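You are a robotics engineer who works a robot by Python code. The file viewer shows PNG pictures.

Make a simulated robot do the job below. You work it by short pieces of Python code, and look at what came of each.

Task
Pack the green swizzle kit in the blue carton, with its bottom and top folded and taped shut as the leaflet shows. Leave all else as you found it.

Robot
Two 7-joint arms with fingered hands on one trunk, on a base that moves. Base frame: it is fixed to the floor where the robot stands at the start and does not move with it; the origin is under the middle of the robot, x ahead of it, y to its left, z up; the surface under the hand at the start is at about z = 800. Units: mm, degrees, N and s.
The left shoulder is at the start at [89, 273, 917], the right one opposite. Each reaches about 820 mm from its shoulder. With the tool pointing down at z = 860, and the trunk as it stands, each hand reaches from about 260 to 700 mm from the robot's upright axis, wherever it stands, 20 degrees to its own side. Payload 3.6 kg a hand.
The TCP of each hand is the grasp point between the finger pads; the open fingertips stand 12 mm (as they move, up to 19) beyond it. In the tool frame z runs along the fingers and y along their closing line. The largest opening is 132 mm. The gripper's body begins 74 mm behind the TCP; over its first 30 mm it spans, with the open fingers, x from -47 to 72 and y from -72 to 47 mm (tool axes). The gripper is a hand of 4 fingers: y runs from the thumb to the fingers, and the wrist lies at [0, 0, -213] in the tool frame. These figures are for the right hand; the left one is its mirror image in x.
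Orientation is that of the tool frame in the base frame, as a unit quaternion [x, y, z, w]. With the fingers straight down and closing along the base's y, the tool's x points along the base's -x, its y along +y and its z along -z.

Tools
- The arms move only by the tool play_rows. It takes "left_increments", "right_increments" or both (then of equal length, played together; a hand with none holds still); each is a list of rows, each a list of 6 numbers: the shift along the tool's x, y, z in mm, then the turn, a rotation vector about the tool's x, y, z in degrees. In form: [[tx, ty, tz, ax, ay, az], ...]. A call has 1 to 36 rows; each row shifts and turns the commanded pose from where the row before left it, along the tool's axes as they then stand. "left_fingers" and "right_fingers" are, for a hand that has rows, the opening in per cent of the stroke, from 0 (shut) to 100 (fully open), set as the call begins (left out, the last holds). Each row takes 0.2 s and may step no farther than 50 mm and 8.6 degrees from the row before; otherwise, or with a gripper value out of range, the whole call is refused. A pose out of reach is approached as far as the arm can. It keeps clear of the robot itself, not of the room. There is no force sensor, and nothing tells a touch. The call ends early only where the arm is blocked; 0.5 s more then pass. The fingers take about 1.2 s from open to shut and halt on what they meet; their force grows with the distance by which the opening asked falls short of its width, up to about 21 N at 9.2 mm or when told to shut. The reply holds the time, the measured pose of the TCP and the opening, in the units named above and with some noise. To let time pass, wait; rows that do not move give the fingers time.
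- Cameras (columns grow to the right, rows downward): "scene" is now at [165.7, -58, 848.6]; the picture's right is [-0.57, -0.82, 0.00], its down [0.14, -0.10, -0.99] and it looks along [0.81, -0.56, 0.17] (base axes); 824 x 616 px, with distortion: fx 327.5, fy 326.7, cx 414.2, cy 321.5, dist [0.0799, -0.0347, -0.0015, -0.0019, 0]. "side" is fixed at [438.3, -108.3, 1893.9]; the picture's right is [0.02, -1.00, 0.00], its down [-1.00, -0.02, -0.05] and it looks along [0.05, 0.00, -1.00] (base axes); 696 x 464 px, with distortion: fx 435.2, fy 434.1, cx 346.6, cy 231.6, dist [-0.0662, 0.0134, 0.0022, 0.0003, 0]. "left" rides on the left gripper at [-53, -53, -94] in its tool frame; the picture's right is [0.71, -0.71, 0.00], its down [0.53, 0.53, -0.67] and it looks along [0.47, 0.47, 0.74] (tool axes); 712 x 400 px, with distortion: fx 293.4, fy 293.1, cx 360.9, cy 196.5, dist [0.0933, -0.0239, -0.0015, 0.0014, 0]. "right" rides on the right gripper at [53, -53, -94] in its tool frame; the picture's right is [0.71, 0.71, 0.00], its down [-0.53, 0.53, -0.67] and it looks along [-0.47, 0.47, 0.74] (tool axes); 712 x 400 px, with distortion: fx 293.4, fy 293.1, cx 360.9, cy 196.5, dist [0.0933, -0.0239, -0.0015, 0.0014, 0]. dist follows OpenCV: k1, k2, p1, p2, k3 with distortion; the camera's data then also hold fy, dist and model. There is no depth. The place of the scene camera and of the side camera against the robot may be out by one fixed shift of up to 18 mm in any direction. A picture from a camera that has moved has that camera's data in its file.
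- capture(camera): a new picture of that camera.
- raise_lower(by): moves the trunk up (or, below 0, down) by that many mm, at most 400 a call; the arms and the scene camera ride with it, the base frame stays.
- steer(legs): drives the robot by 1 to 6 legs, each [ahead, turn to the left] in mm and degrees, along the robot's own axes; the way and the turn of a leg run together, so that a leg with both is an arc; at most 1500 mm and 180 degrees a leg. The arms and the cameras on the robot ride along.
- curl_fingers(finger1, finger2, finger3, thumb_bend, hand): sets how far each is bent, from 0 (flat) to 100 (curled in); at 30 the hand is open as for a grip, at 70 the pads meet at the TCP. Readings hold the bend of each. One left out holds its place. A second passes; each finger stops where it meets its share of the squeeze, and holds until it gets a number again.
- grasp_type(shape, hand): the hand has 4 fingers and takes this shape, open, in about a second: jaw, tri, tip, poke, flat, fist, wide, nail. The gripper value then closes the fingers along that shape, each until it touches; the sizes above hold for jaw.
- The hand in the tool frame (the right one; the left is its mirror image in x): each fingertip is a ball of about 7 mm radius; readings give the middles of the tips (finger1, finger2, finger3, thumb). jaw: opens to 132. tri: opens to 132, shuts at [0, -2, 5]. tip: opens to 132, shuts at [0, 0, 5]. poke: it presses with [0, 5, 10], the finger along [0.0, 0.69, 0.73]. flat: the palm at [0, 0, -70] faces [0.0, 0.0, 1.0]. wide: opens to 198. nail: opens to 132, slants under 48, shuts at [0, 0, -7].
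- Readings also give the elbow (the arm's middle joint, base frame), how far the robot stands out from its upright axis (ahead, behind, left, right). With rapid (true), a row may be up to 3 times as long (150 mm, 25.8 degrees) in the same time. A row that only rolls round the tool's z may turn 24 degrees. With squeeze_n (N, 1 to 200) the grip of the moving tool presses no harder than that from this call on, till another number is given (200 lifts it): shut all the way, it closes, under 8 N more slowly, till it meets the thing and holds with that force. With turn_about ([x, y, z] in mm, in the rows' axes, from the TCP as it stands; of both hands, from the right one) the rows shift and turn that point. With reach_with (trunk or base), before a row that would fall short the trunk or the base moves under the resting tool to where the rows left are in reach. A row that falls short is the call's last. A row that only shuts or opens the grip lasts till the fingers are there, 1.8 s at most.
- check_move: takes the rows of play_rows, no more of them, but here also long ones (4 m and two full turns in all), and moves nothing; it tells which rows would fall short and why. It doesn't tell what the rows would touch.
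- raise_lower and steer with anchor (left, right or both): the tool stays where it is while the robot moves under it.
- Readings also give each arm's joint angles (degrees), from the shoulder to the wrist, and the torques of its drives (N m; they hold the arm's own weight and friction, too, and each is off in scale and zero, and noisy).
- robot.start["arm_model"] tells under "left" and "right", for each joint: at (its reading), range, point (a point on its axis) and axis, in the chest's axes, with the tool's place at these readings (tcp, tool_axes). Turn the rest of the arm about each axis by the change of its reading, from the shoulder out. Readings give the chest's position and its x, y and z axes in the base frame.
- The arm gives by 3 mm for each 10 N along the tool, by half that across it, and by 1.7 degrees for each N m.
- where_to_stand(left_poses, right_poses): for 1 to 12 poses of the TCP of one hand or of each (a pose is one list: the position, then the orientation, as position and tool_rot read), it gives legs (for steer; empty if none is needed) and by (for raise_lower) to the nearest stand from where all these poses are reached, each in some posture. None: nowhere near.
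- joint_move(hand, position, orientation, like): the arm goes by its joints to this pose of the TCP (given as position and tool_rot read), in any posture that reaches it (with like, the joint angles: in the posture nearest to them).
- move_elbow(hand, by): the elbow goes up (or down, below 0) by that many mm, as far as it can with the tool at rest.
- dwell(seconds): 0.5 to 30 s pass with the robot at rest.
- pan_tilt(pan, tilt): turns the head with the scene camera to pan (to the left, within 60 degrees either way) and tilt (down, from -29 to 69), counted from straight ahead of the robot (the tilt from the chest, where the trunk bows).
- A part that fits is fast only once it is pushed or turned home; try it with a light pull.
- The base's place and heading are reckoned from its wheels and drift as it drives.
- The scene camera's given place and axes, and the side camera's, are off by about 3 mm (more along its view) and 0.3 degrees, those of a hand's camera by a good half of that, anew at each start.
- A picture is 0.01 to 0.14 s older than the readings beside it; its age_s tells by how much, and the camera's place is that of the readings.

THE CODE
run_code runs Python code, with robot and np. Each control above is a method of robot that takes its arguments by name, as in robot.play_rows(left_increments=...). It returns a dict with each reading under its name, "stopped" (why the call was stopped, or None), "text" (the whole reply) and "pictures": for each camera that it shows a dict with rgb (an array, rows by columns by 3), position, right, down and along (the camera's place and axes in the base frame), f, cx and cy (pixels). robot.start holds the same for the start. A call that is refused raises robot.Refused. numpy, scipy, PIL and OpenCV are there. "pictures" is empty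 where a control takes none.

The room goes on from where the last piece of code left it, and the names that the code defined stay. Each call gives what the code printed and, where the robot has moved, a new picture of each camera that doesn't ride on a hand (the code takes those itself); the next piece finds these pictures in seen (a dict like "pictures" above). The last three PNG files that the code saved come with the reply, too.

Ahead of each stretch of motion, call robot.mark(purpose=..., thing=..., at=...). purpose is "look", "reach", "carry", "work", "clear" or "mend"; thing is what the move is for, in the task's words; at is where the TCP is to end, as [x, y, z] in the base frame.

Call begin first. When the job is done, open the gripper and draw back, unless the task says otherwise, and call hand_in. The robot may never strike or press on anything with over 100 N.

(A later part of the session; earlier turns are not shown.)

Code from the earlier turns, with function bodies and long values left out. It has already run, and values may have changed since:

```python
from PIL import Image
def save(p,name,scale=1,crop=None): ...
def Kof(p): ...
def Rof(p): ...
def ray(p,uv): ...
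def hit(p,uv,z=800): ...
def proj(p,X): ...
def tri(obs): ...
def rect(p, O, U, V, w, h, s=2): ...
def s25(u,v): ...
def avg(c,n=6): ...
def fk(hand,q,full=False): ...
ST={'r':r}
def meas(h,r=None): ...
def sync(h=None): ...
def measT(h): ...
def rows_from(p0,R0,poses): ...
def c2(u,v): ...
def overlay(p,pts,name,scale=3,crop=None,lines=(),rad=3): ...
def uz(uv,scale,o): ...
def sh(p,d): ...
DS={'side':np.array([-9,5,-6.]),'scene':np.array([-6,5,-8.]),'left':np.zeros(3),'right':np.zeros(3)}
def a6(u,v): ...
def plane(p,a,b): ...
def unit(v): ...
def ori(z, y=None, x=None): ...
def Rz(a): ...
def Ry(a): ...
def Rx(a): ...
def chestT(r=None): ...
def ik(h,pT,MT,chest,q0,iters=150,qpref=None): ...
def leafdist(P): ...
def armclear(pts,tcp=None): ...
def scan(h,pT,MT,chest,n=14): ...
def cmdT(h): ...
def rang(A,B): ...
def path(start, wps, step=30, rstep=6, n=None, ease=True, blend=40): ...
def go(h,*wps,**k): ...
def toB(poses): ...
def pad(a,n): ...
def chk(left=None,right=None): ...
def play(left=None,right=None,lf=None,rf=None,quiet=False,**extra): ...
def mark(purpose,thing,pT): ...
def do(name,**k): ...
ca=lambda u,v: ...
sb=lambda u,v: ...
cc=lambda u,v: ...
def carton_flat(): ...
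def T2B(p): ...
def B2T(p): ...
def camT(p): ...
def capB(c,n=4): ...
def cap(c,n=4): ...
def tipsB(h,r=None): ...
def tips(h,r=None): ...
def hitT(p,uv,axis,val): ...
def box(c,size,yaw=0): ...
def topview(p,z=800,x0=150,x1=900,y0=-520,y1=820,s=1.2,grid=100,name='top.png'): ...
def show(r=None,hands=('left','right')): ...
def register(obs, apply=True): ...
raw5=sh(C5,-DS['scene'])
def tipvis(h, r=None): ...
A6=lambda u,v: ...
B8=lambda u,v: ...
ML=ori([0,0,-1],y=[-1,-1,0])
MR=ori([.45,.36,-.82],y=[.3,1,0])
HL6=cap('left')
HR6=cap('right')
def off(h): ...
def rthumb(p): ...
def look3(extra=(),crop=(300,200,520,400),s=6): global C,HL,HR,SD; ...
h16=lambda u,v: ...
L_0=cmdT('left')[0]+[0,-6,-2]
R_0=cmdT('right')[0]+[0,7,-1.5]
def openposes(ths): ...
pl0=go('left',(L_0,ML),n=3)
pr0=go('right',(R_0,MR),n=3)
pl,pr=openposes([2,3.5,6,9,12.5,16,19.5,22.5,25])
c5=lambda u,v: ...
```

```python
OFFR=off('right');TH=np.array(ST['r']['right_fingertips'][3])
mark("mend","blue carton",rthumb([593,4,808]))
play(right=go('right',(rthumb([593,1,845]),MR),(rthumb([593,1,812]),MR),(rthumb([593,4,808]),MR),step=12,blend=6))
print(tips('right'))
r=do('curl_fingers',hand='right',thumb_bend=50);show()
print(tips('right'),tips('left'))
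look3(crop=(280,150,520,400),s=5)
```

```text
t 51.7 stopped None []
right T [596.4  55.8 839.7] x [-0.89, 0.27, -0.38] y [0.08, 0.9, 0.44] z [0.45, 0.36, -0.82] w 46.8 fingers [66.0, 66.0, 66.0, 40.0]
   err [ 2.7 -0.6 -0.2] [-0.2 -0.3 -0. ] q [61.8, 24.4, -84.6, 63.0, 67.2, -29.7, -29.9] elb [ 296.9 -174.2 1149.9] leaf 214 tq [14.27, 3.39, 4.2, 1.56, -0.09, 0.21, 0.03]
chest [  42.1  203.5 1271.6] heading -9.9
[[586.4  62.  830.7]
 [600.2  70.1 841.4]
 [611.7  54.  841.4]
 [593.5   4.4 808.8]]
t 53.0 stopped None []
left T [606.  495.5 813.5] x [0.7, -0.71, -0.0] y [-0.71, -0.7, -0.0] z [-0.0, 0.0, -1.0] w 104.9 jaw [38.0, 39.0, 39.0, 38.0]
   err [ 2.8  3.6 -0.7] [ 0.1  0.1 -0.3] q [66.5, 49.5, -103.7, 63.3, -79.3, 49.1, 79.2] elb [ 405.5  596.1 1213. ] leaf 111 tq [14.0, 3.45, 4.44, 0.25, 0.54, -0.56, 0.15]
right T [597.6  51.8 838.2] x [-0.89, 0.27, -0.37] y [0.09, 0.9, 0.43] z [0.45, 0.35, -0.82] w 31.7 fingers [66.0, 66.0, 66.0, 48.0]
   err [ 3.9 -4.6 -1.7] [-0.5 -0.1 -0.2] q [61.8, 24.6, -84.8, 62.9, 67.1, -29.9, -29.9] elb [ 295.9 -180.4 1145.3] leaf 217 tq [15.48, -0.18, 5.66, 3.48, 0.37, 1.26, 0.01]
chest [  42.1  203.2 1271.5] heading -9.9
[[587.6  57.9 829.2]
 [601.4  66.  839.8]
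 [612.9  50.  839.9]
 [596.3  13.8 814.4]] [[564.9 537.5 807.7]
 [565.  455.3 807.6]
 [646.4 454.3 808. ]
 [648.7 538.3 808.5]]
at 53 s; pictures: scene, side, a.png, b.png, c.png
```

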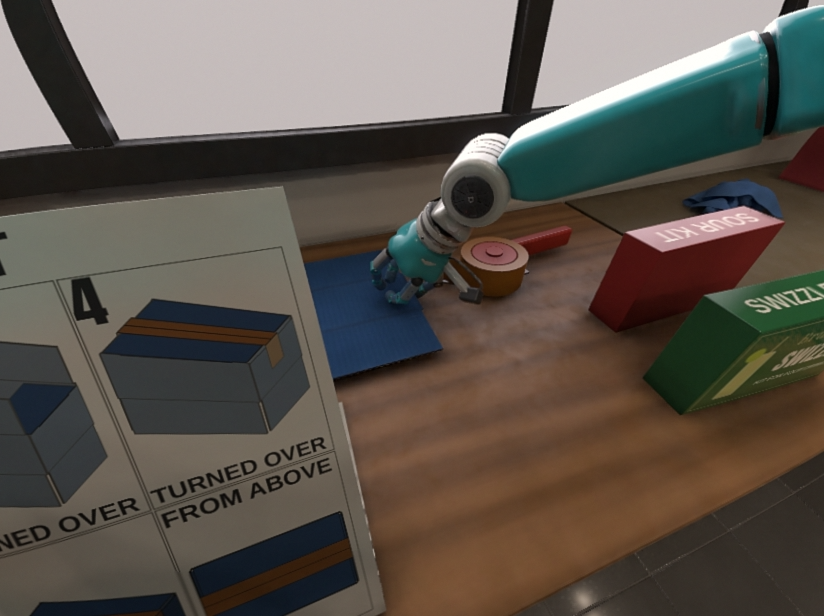

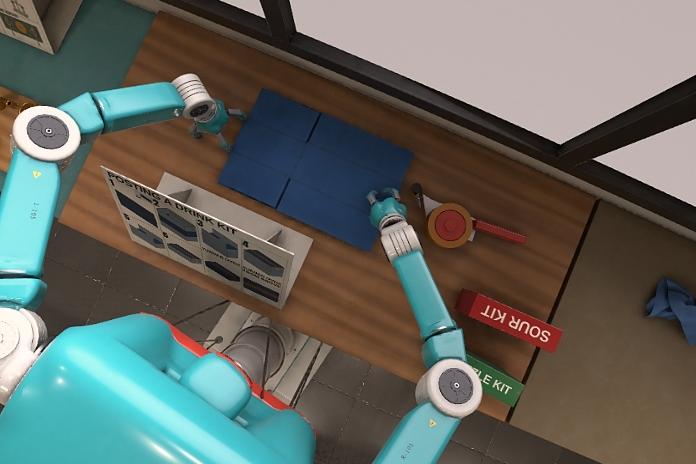

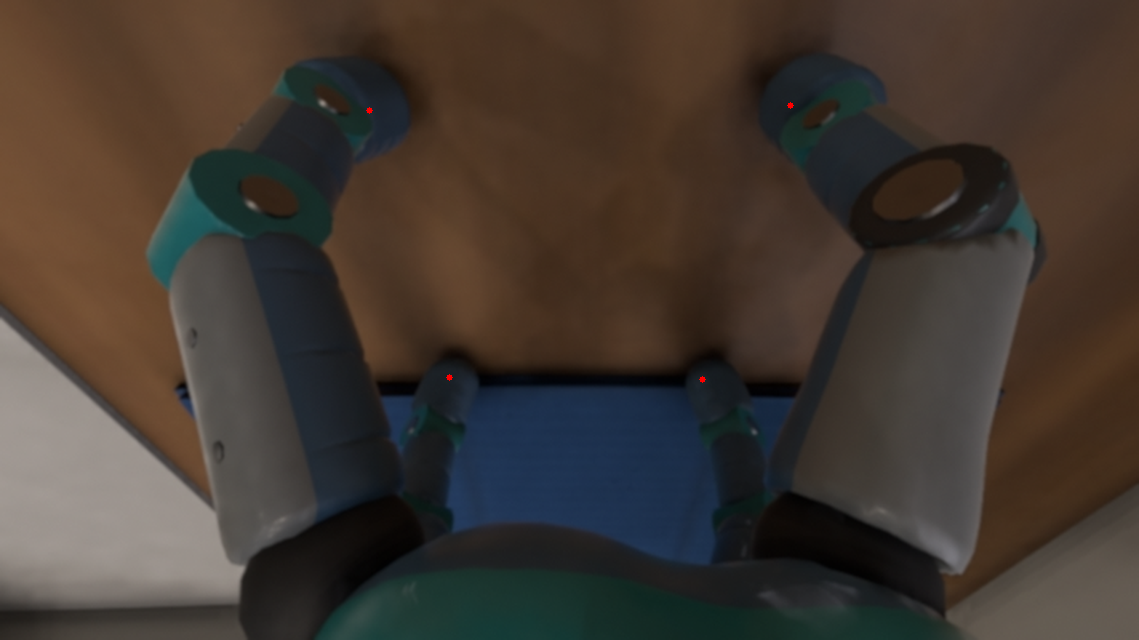

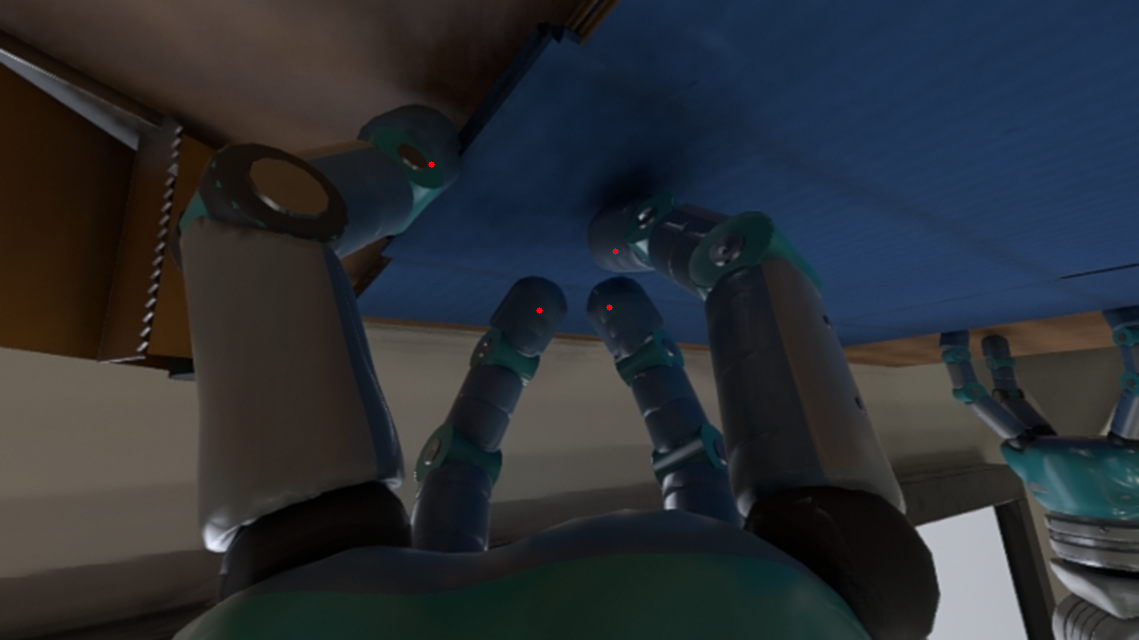

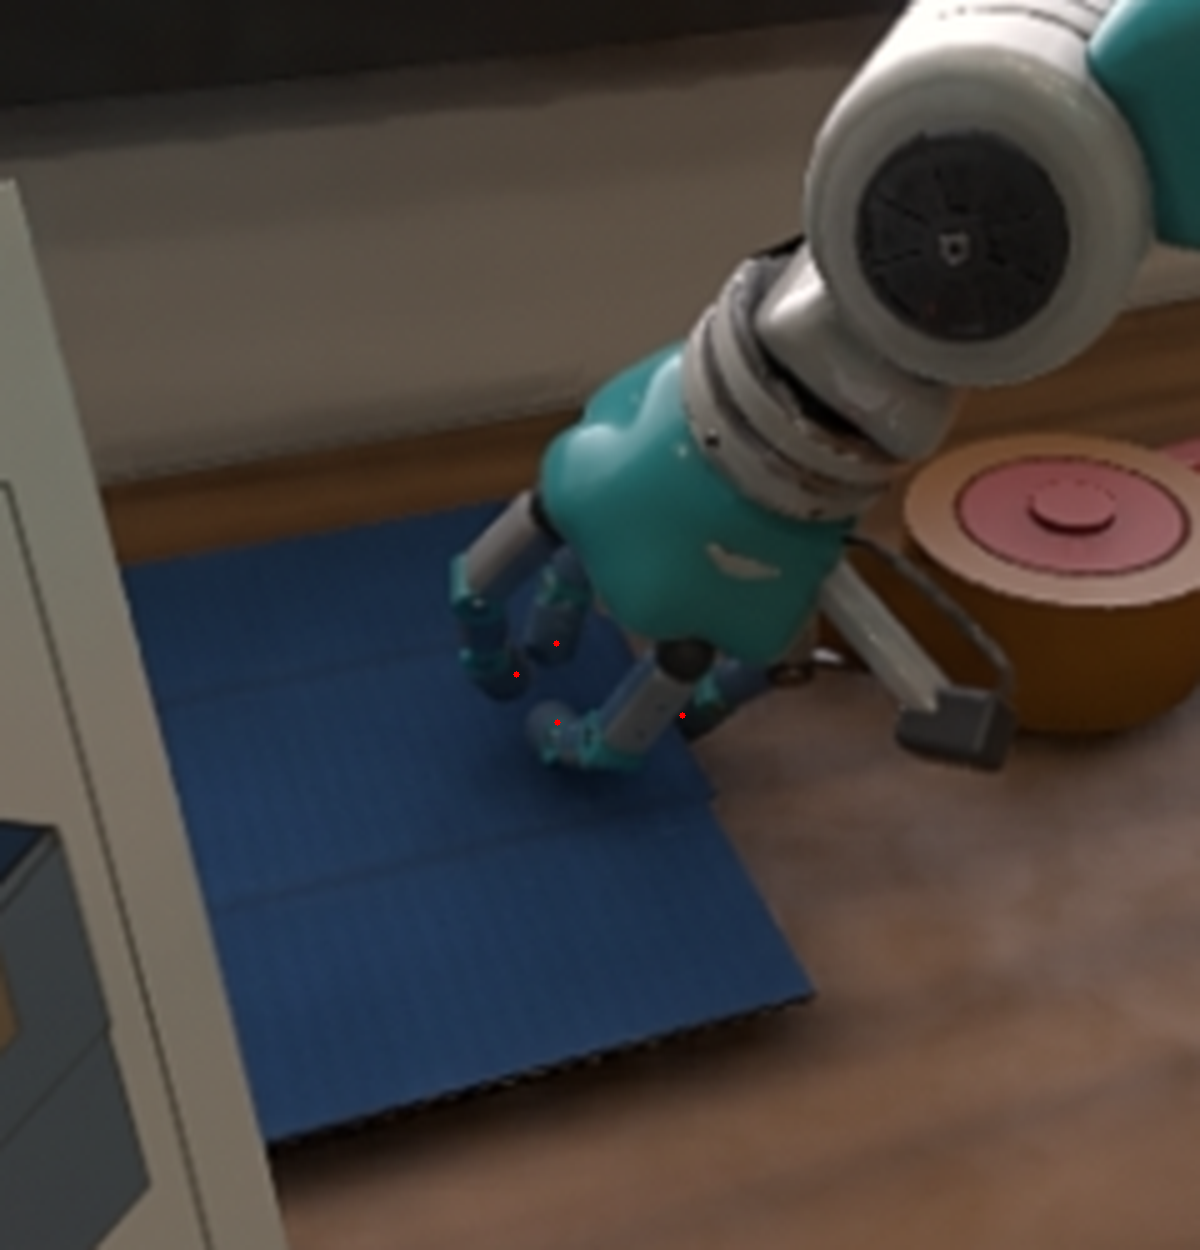

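```python
L_0=cmdT('left')[0]+[0,-1,0];R_0=cmdT('right')[0]+[0,0,-3]
mark("work","blue carton (open it up)",R_0+[0,0,28])
pl,pr=openposes([4,6,8,10,12])
play(left=pl,right=pr)
print(tips('right'),tips('left'))
look3(crop=(280,150,520,400),s=5)
```

```text
t 54.5 stopped None []
left T [605.2 492.4 813.6] x [0.7, -0.71, -0.0] y [-0.71, -0.7, -0.0] z [-0.0, 0.0, -1.0] w 103.6 jaw [38.0, 39.0, 38.0, 38.0]
   err [ 2.   5.  -0.6] [ 0.2  0.1 -0.3] q [66.6, 49.1, -103.7, 63.0, -79.3, 49.3, 79.4] elb [ 405.9  592.9 1214.2] leaf 112 tq [13.92, 0.76, 5.84, 0.8, 1.1, -0.75, 0.14]
right T [597.7  50.2 861.9] x [-0.89, 0.27, -0.38] y [0.09, 0.9, 0.43] z [0.45, 0.34, -0.82] w 32.1 fingers [66.0, 66.0, 66.0, 48.0]
   err [ 3.9 -6.2 -3.6] [-0.8 -0.1 -0.3] q [63.5, 27.2, -83.9, 67.6, 65.9, -32.7, -27.1] elb [ 296.9 -189.4 1161.7] leaf 213 tq [15.44, -0.48, 5.9, 3.73, 0.53, 1.4, -0.02]
chest [  42.   203.4 1271.5] heading -9.9
[[587.7  56.2 852.9]
 [601.5  64.4 863.4]
 [613.   48.3 863.6]
 [596.3  11.6 837.6]] [[564.1 534.5 807.8]
 [564.4 452.5 809.2]
 [647.2 450.5 807.6]
 [648.  535.2 808.7]]
at 54 s; pictures: scene, side, a.png, b.png, c.png
```

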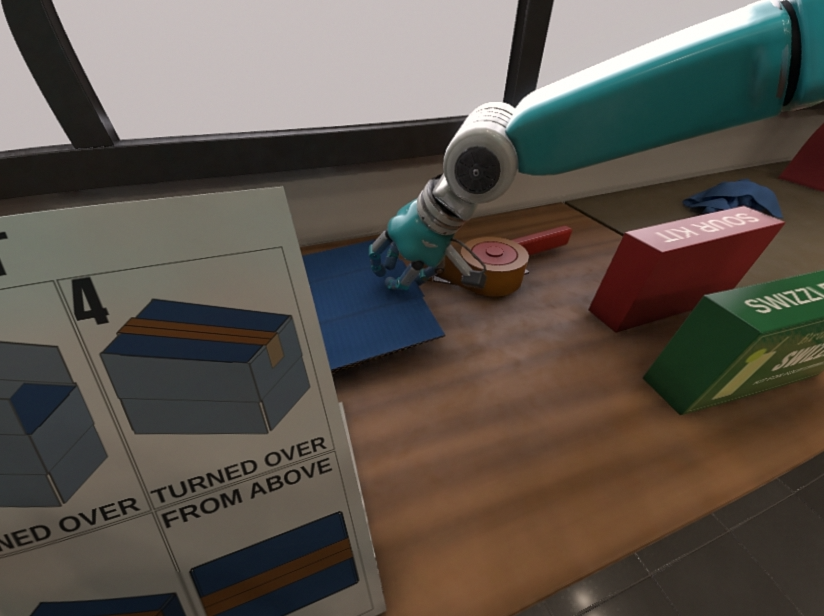

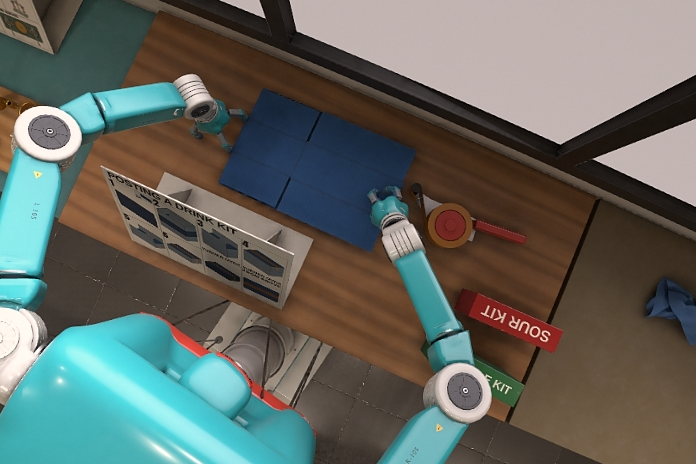

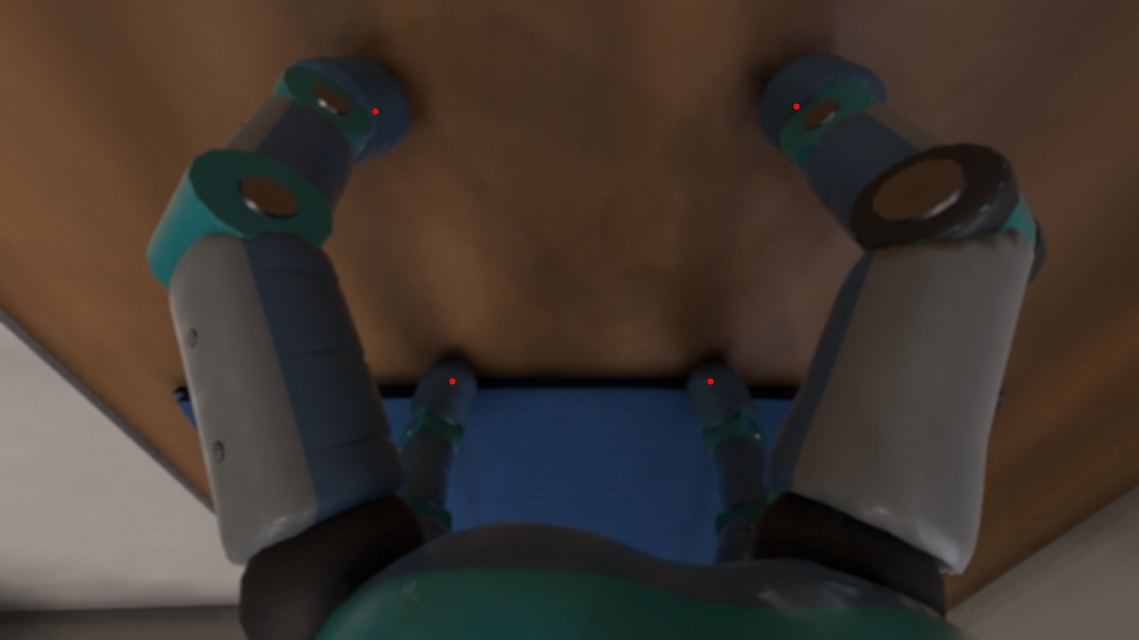

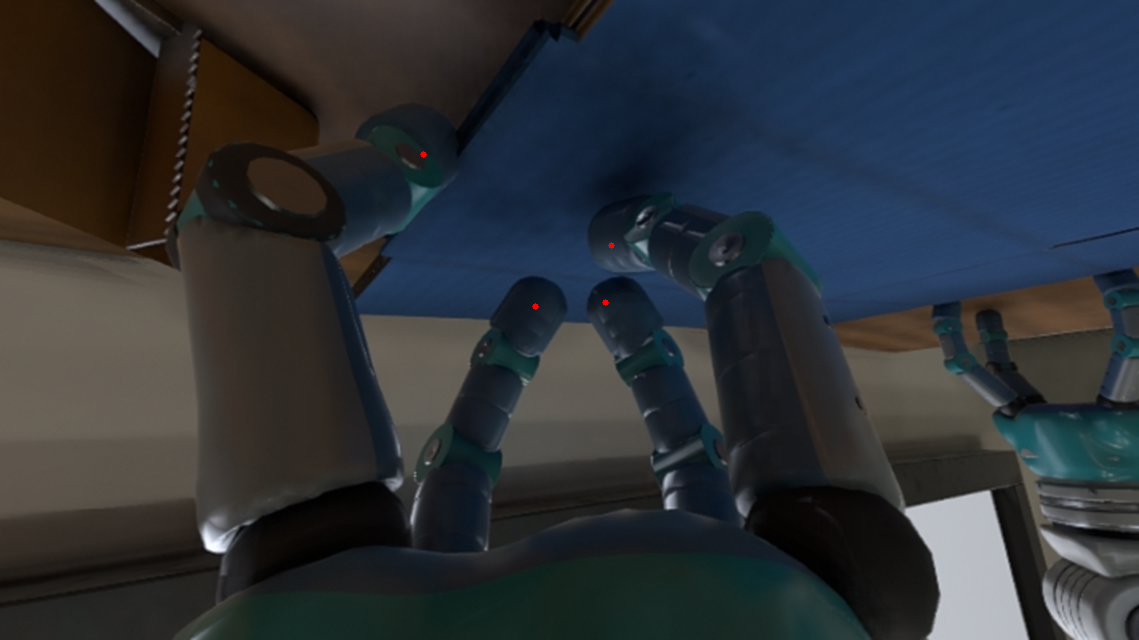

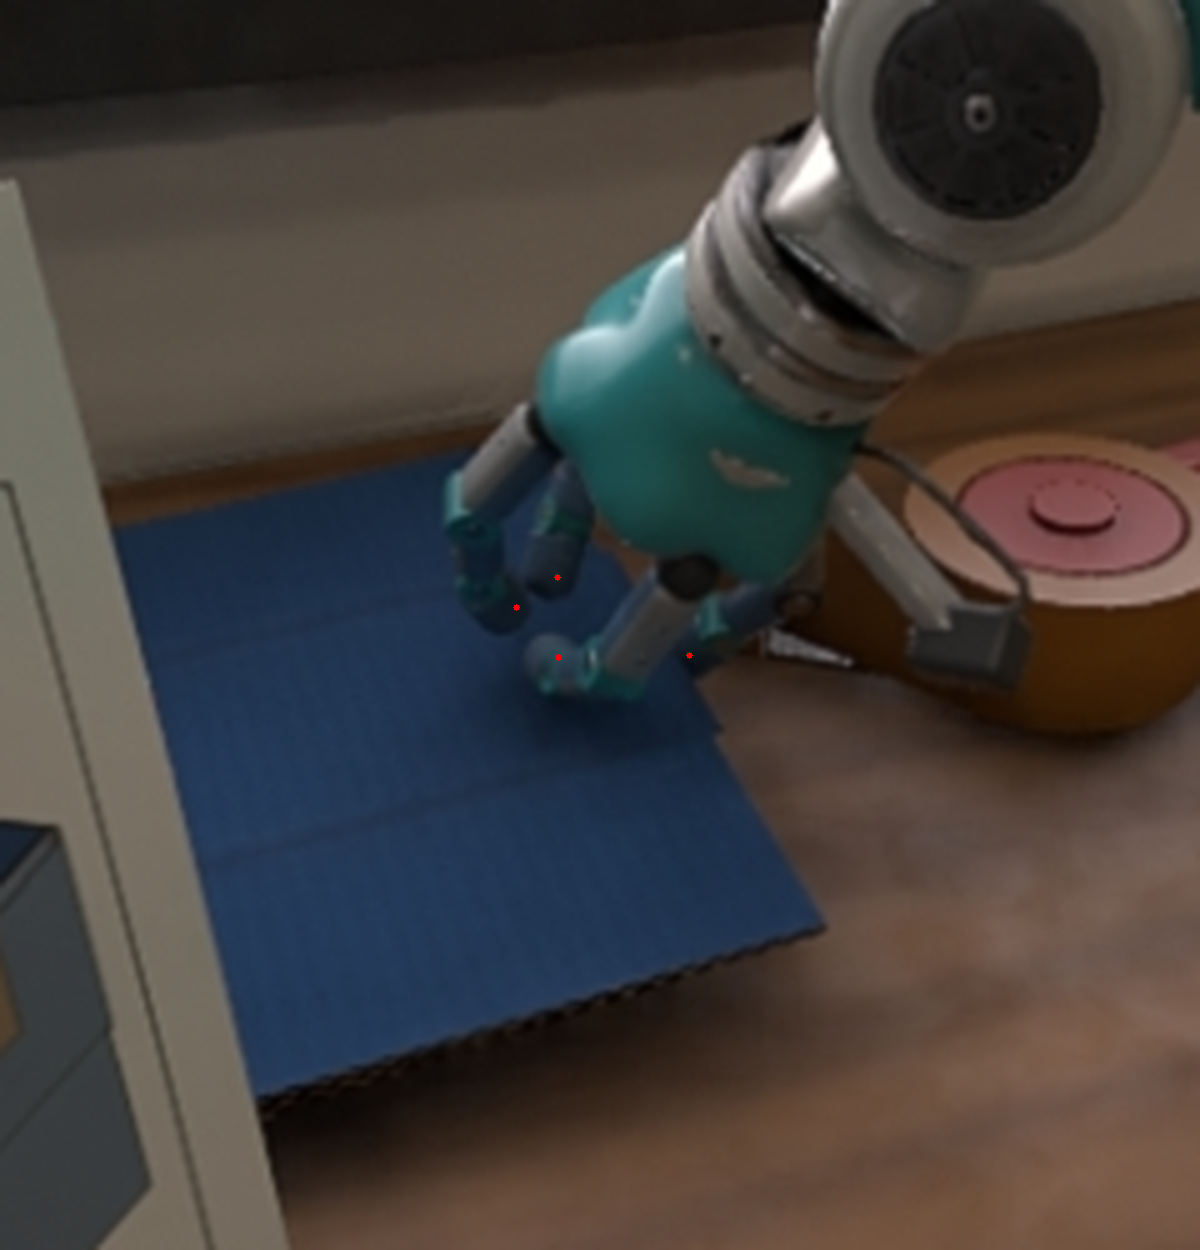

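```python
mark("work","blue carton (open it up)",R_0+[0,0,77])
pl,pr=openposes([15,18,21,24,27,30])
play(left=pl,right=pr)
print(tips('right'),tips('left'))
look3(crop=(280,150,520,400),s=5)
```

```text
t 56.2 stopped None []
left T [606.3 478.  813.8] x [0.71, -0.71, -0.0] y [-0.71, -0.71, -0.01] z [0.0, 0.01, -1.0] w 104.9 jaw [38.0, 38.0, 38.0, 38.0]
   err [ 3.1  9.1 -0.4] [ 0.5 -0.2 -0.1] q [67.3, 47.4, -104.1, 63.0, -80.2, 49.5, 81.9] elb [ 409.7  584.8 1211.8] leaf 114 tq [14.87, -2.34, 7.34, 2.4, 1.89, -1.39, 0.15]
right T [597.7  46.8 911.6] x [-0.89, 0.27, -0.38] y [0.09, 0.9, 0.42] z [0.45, 0.34, -0.83] w 37.0 fingers [66.0, 66.0, 66.0, 45.0]
   err [ 4.  -9.6 -2.1] [-1.3 -0.1 -0.6] q [67.8, 31.8, -83.5, 75.4, 66.1, -37.1, -22.7] elb [ 300.9 -206.2 1193. ] leaf 211 tq [15.59, -3.43, 6.84, 5.77, 0.99, 2.18, 0.18]
chest [  41.7  202.4 1273.1] heading -9.9
[[587.8  52.8 902.5]
 [601.7  61.  913. ]
 [613.   44.9 913.3]
 [596.4   4.4 886. ]] [[565.1 520.  808. ]
 [564.8 436.2 809.1]
 [648.8 435.7 807.8]
 [649.  521.  809.4]]
at 56 s; pictures: scene, side, a.png, b.png, c.png
```

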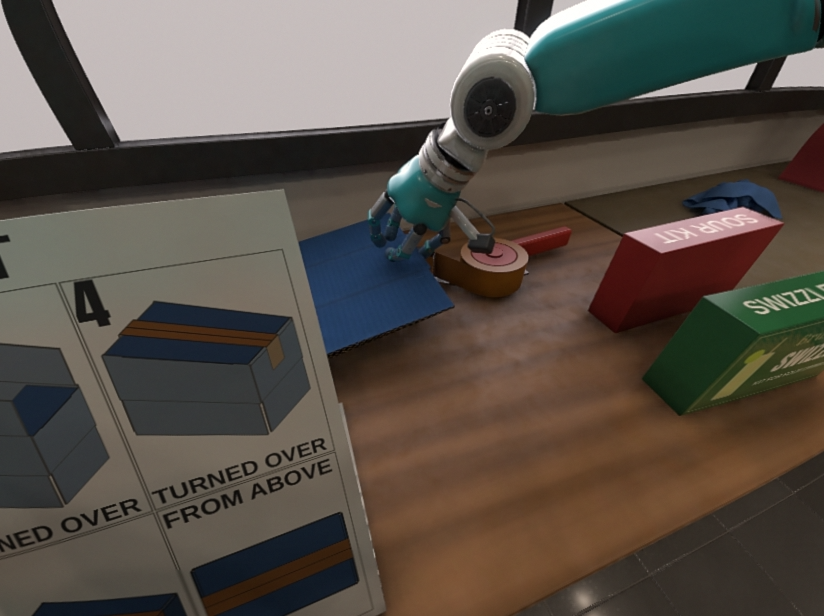

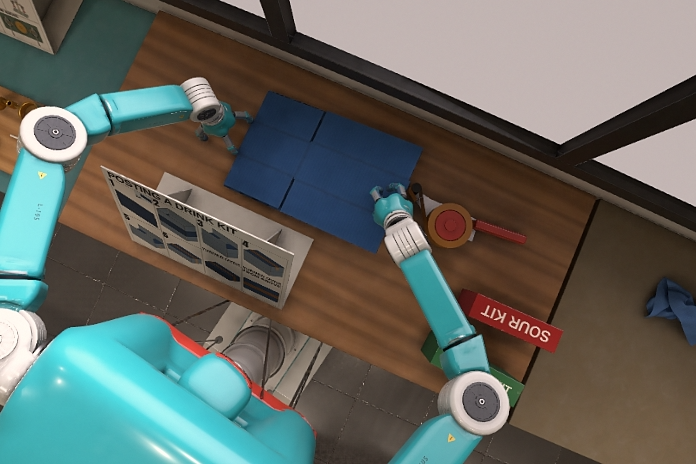

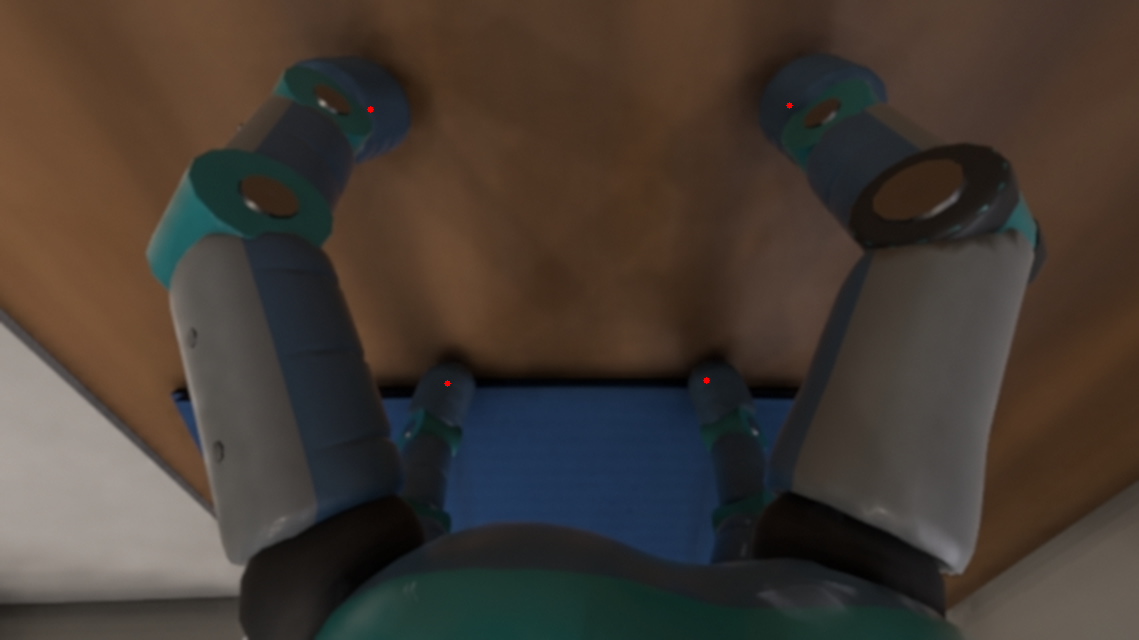

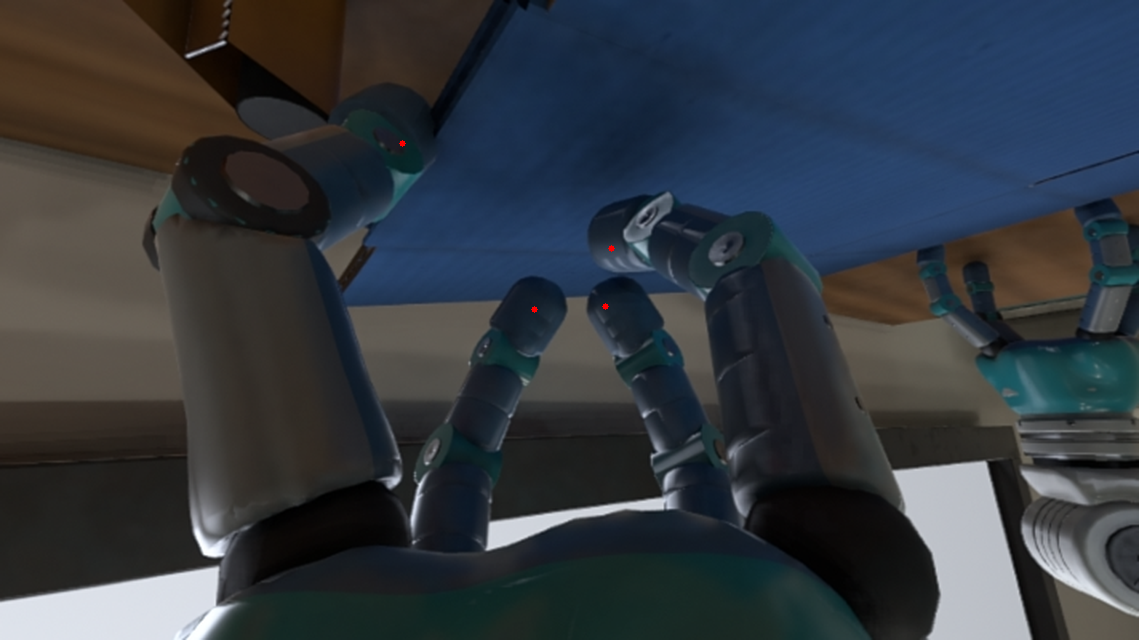

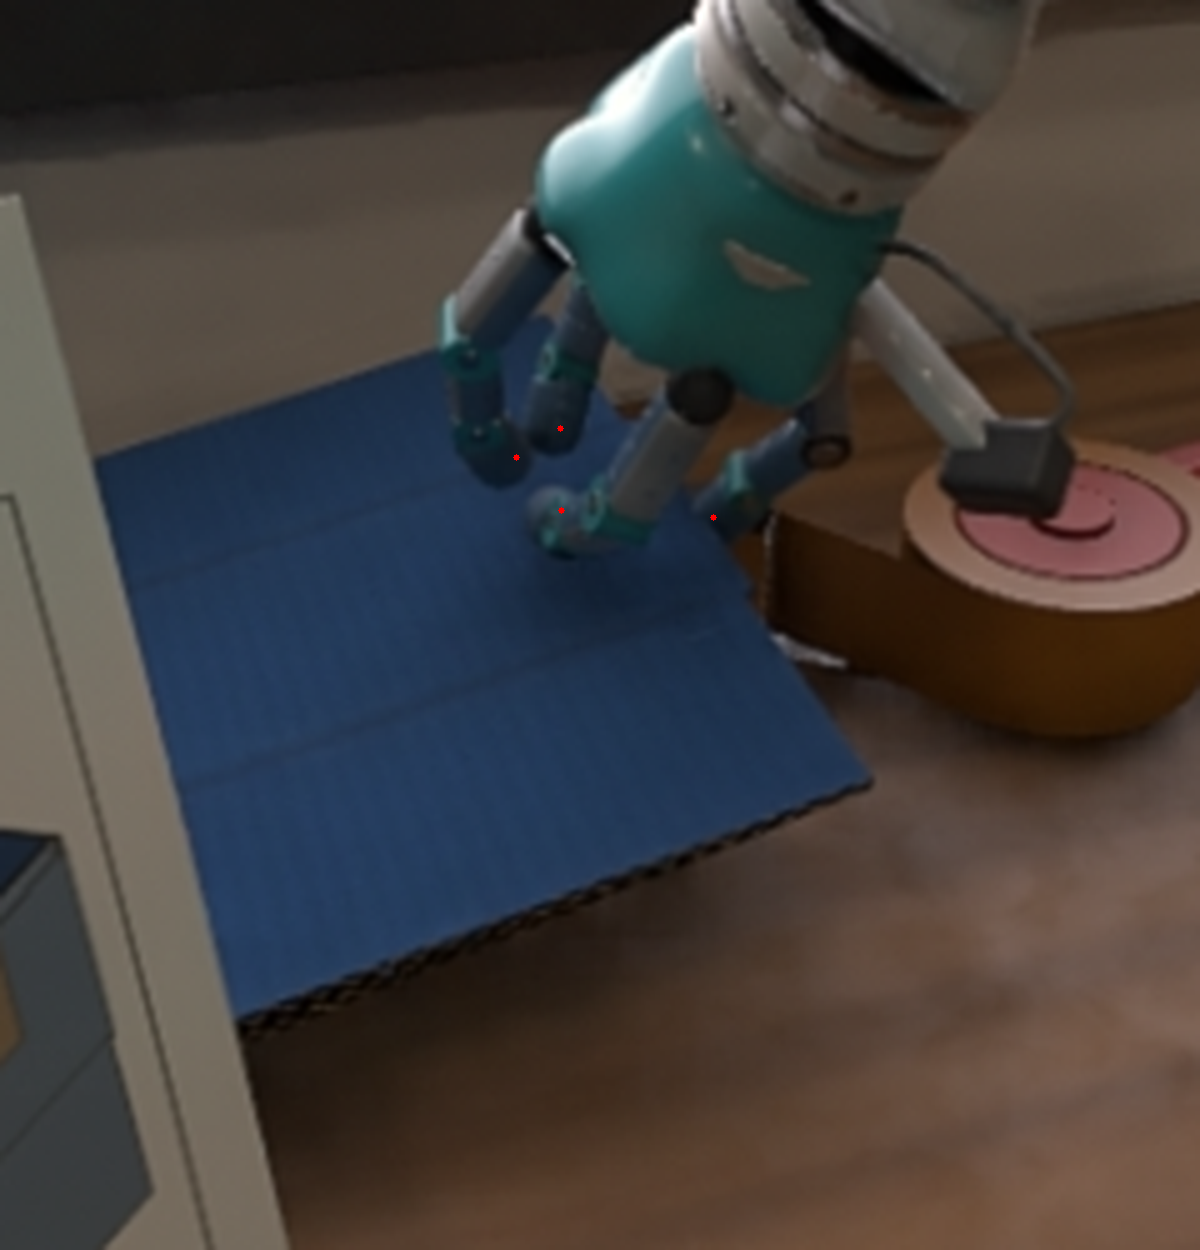

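```python
C=cap('scene',12)
def bright(p,g=.6):
    q=dict(p);q['rgb']=((p['rgb']/255.)**g*255).astype(np.uint8);return q
a=rect(bright(C),[468,160,900],[0,-1,0],[0,0,-1],170,110,8);Image.fromarray(a).save('a.png')
b=rect(bright(cap('right',8)),[555,60,900],[0,-1,0],[0,0,-1],70,40,16);Image.fromarray(b).save('b.png')
c=rect(bright(camT(sh(raw5,DS['scene']))),[471,160,840],[0,-1,0],[0,0,-1],170,50,8);Image.fromarray(c).save('c.png')
```

```text
at 56 s; pictures: a.png, b.png, c.png
```

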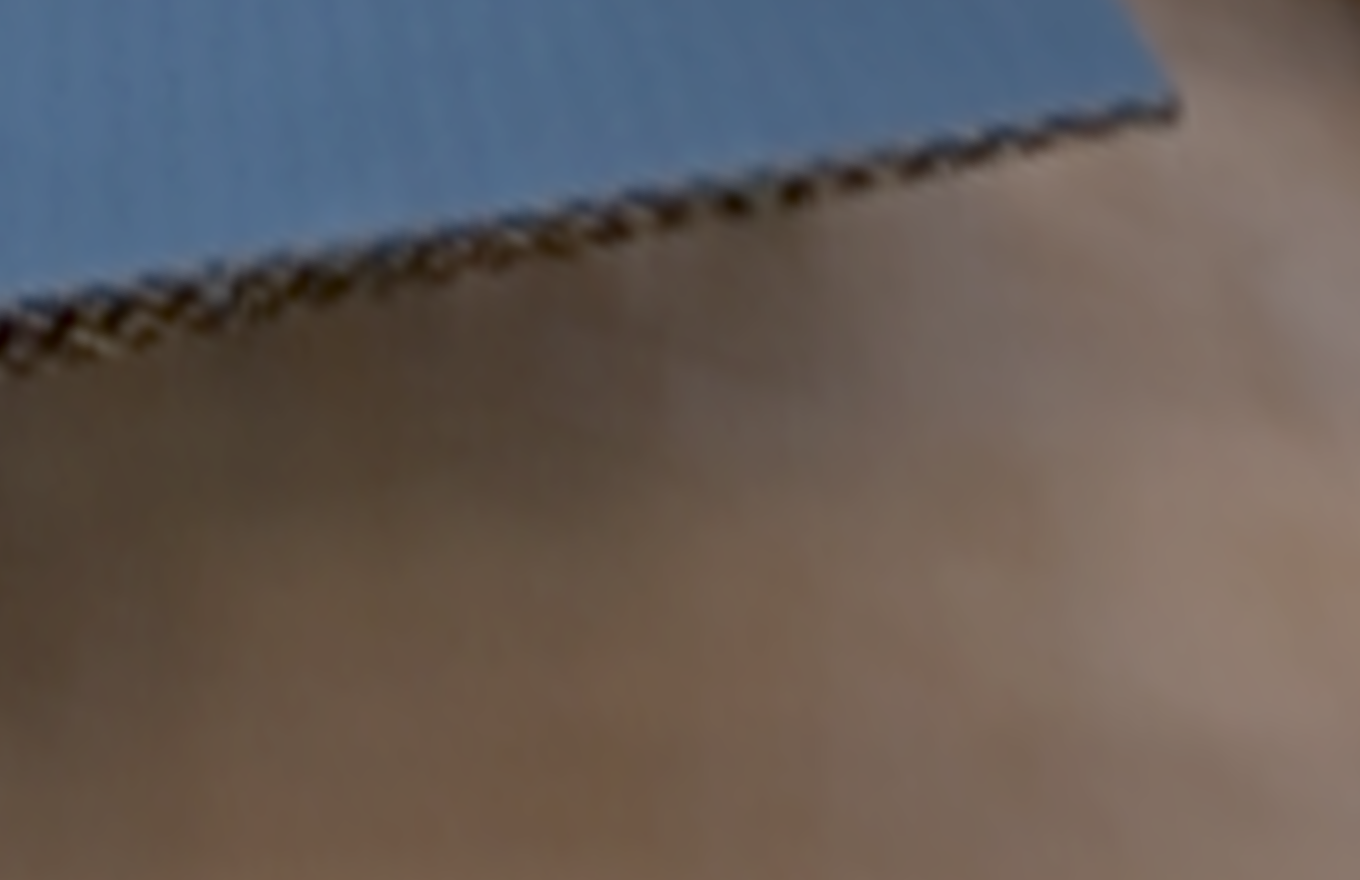

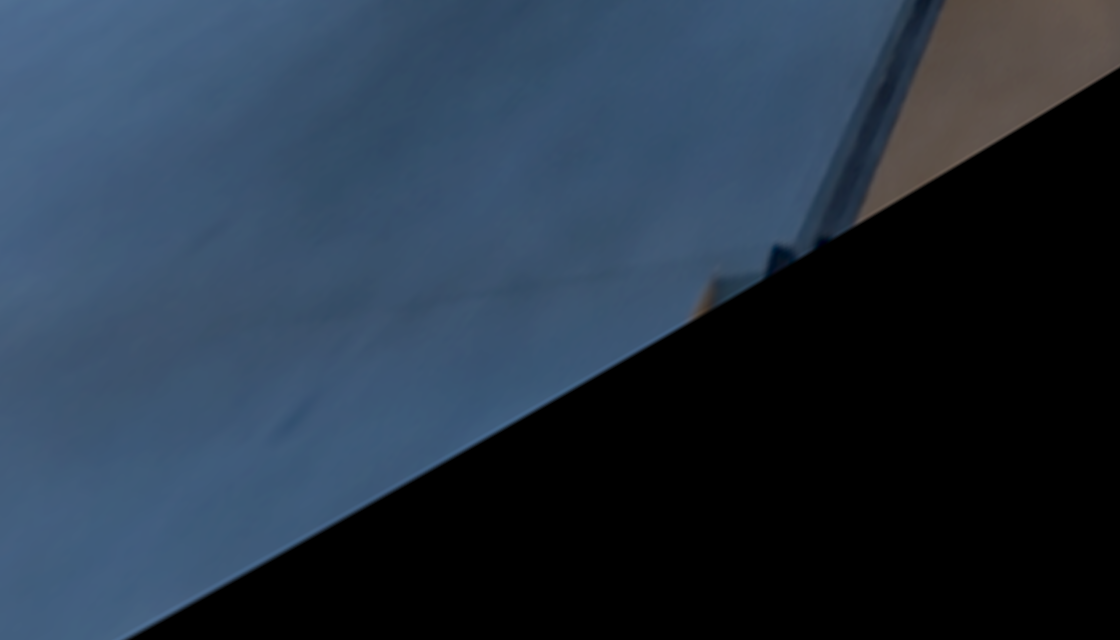

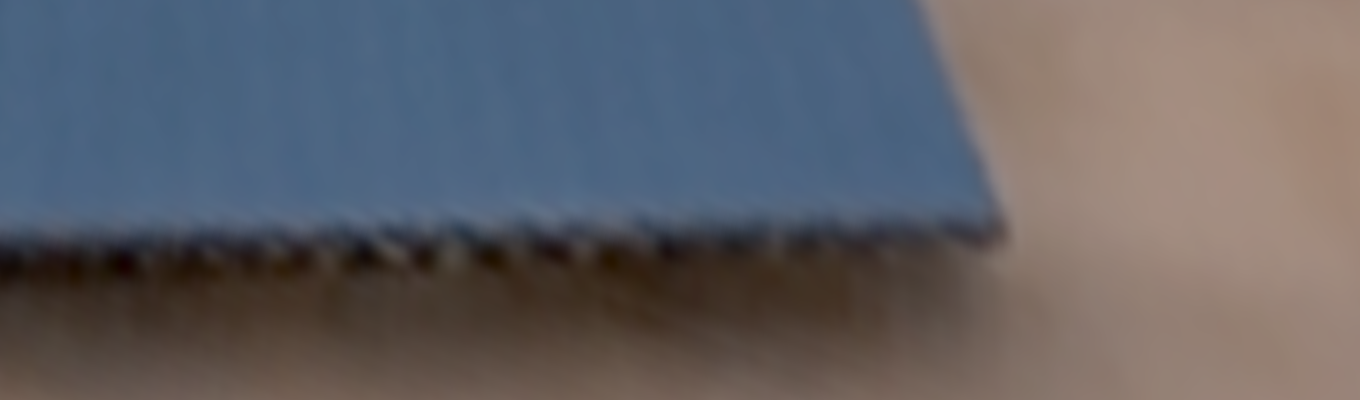

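```python
mark("mend","blue carton (lay it down)",R_0+[20,0,0])
pl,pr=openposes([27,23,19,15,11,7,3.5,2,2,2])
N=len(pl);w=np.minimum(1,np.arange(1,N+1)/7)
rel=np.array([0,0,0,0,1,2,3,5,10,16.])
pl=[(p+[20*k,6*k+e*.7,0],M) for (p,M),k,e in zip(pl,w,rel)]
pr=[(p+[20*k,6*k-e,0],M) for (p,M),k,e in zip(pr,w,rel)]
play(left=pl,right=pr)
print(tips('right'),tips('left'))
SD=cap('side');topview(SD,z=810,x0=420,x1=800,y0=-60,y1=520,s=2.6,grid=50)
```

```text
t 58.6 stopped None []
left T [624.3 509.  813.2] x [0.71, -0.71, 0.0] y [-0.71, -0.71, 0.0] z [0.0, 0.0, -1.0] w 106.3 jaw [38.0, 37.0, 38.0, 37.0]
   err [ 1.1  0.9 -1. ] [ 0.   0.  -0.1] q [64.8, 46.9, -100.9, 54.1, -76.0, 51.5, 71.5] elb [ 404.   587.6 1202.4] leaf 110 tq [13.61, 6.1, 2.96, -1.47, -0.02, 0.07, 0.08]
right T [617.1  45.2 834.9] x [-0.89, 0.27, -0.37] y [0.09, 0.9, 0.44] z [0.45, 0.36, -0.82] w 25.1 fingers [66.0, 66.0, 66.0, 51.0]
   err [ 3.4 -1.2 -2. ] [-0.1 -0.2 -0.1] q [61.5, 21.4, -82.2, 54.0, 76.6, -29.4, -42.7] elb [ 297.2 -162.7 1142.1] leaf 233 tq [14.74, 3.68, 4.61, 1.02, 0.06, 0.33, -0.08]
chest [  42.1  202.4 1273.1] heading -9.9
[[607.1  51.3 825.9]
 [620.9  59.4 836.6]
 [632.4  43.3 836.6]
 [616.6  13.7 814.2]] [[583.1 550.9 807.2]
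 [580.9 466.1 807.6]
 [666.3 465.8 808.4]
 [666.9 551.9 808.2]]
at 59 s; pictures: scene, side, top.png
```

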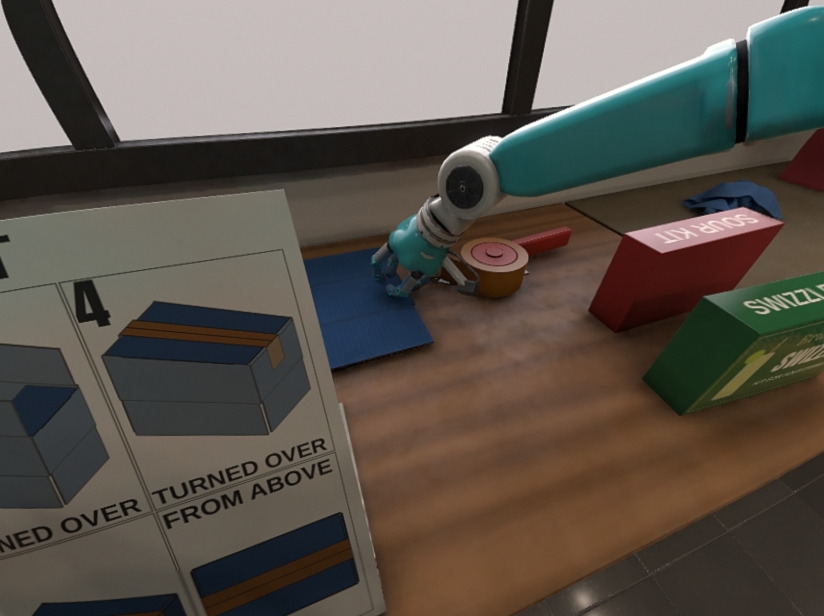

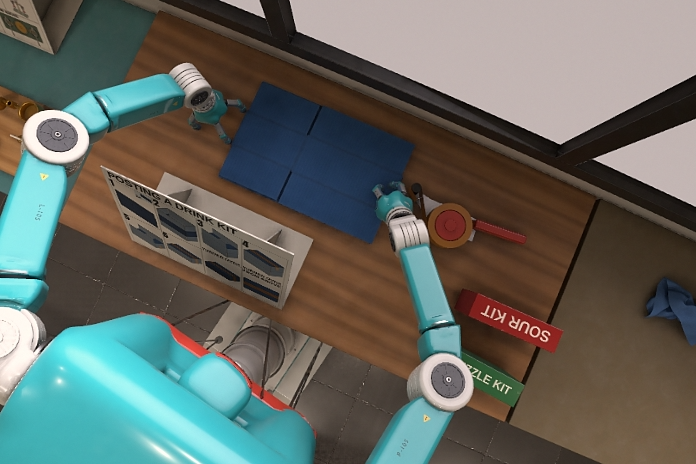

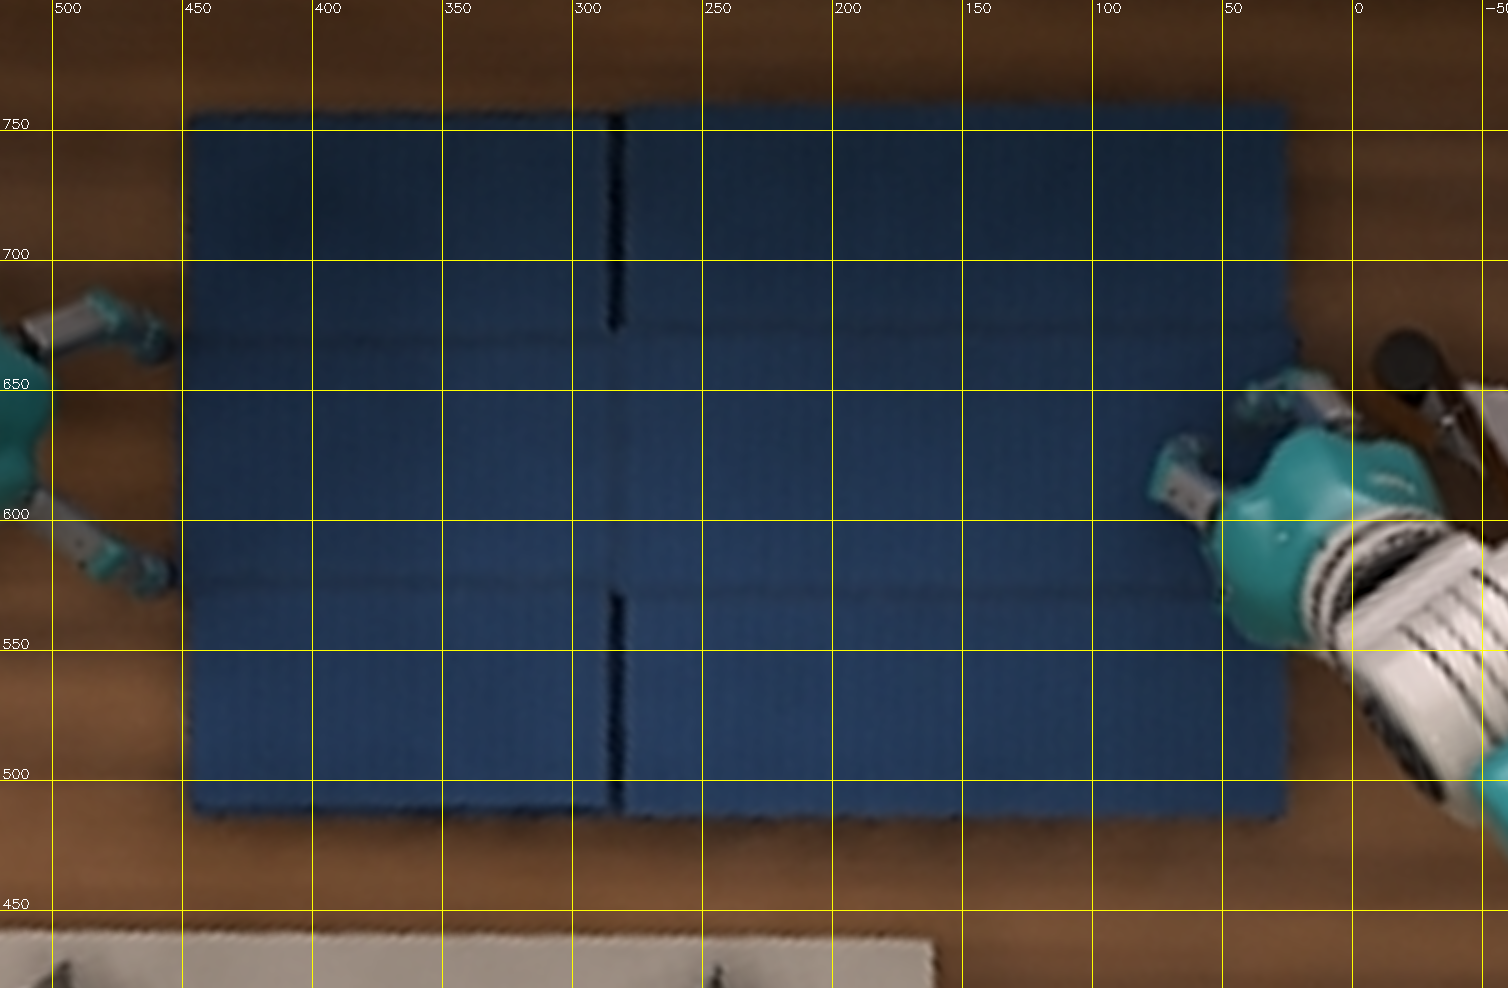

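```python
ML2=Rx(-2)@Ry(-10)@ML
MR2=ori([.4,.45,-.8],y=[.85,.1,.5])
print(ML2[:,2],ML2@np.array([0,59,5.]),ML2@np.array([-59,0,5.]))
OFFL=off('left');OFFR=off('right')
LN=(ML2@np.array([0,59,5.])+ML2@np.array([-59,0,5.]))/2   # middle of the two near tips
def lnear(p): return np.array(p,float)-LN-OFFL
TH=np.array([0,-58.8,5.])
def rthumb(p,M): return np.array(p,float)-M@TH-OFFR
pl=go('left',(cmdT('left')[0]+[0,0,45],ML),(lnear([596,338,855]),ML2),(lnear([596,338,826]),ML2),step=25,blend=20)
pr=go('right',(cmdT('right')[0]+[0,0,45],MR),(rthumb([470,165,850],MR2),MR2),(rthumb([470,165,830],MR2),MR2),n=len(pl)+3,blend=20)
chk(left=pl,right=pr)
mark("reach","blue carton's near top flap",rthumb([470,165,810],MR2))
play(left=pl,right=pr)
r=do('curl_fingers',hand='right',thumb_bend=38)
print(tips('right'),tips('left'))
look3(crop=(230,150,520,420),s=4.5)
```

```text
[ 0.2 -0.  -1. ] [-40.2 -42.1 -10.7] [-40.2  41.3 -13.6]
CHECK every row is in reach
left fingertips at the last pose, as now bent (base frame): [[687.0, 114.0, 824.0], [651.0, 37.0, 827.0], [729.0, 4.0, 842.0], [763.0, 82.0, 839.0]]
right fingertips at the last pose, as now bent (base frame): [[534.0, -33.0, 864.0], [545.0, -49.0, 866.0], [532.0, -59.0, 855.0], [501.0, -36.0, 841.0]]
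t 62.2 stopped None []
left T [636.  337.7 837.5] x [0.69, -0.71, 0.14] y [-0.7, -0.71, -0.1] z [0.17, -0.03, -0.98] w 105.4 jaw [38.0, 38.0, 38.0, 38.0]
   err [ 0.9  0.2 -1.7] [ 0.2  0.2 -0.3] q [74.5, 34.4, -105.6, 62.7, -89.8, 45.8, 102.0] elb [ 431.7  507.2 1217.4] leaf 131 tq [15.13, 4.94, 3.51, -1.19, -0.11, 0.02, 0.01]
right T [518.6 169.2 862.8] x [-0.31, 0.89, 0.34] y [0.86, 0.11, 0.5] z [0.4, 0.45, -0.8] w 25.1 fingers [66.0, 66.0, 66.0, 51.0]
   err [ 3.2 -1.1 -2.2] [-0.1 -0.2 -0.1] q [50.7, 18.2, -69.9, 80.4, 44.2, -46.1, 50.2] elb [ 266.1 -155.3 1092.2] leaf 99 tq [12.79, 1.65, 4.94, 3.52, -0.07, 0.38, -0.03]
chest [  42.6  203.3 1271. ] heading -9.9
[[517.1 183.7 864.1]
 [532.9 172.8 865.5]
 [525.6 158.3 854.3]
 [470.4 165.1 828.4]] [[596.7 379.4 823.3]
 [596.1 296.2 827.5]
 [678.3 294.7 841.4]
 [679.2 380.7 838.6]]
at 63 s; pictures: scene, side, a.png, b.png, c.png
```

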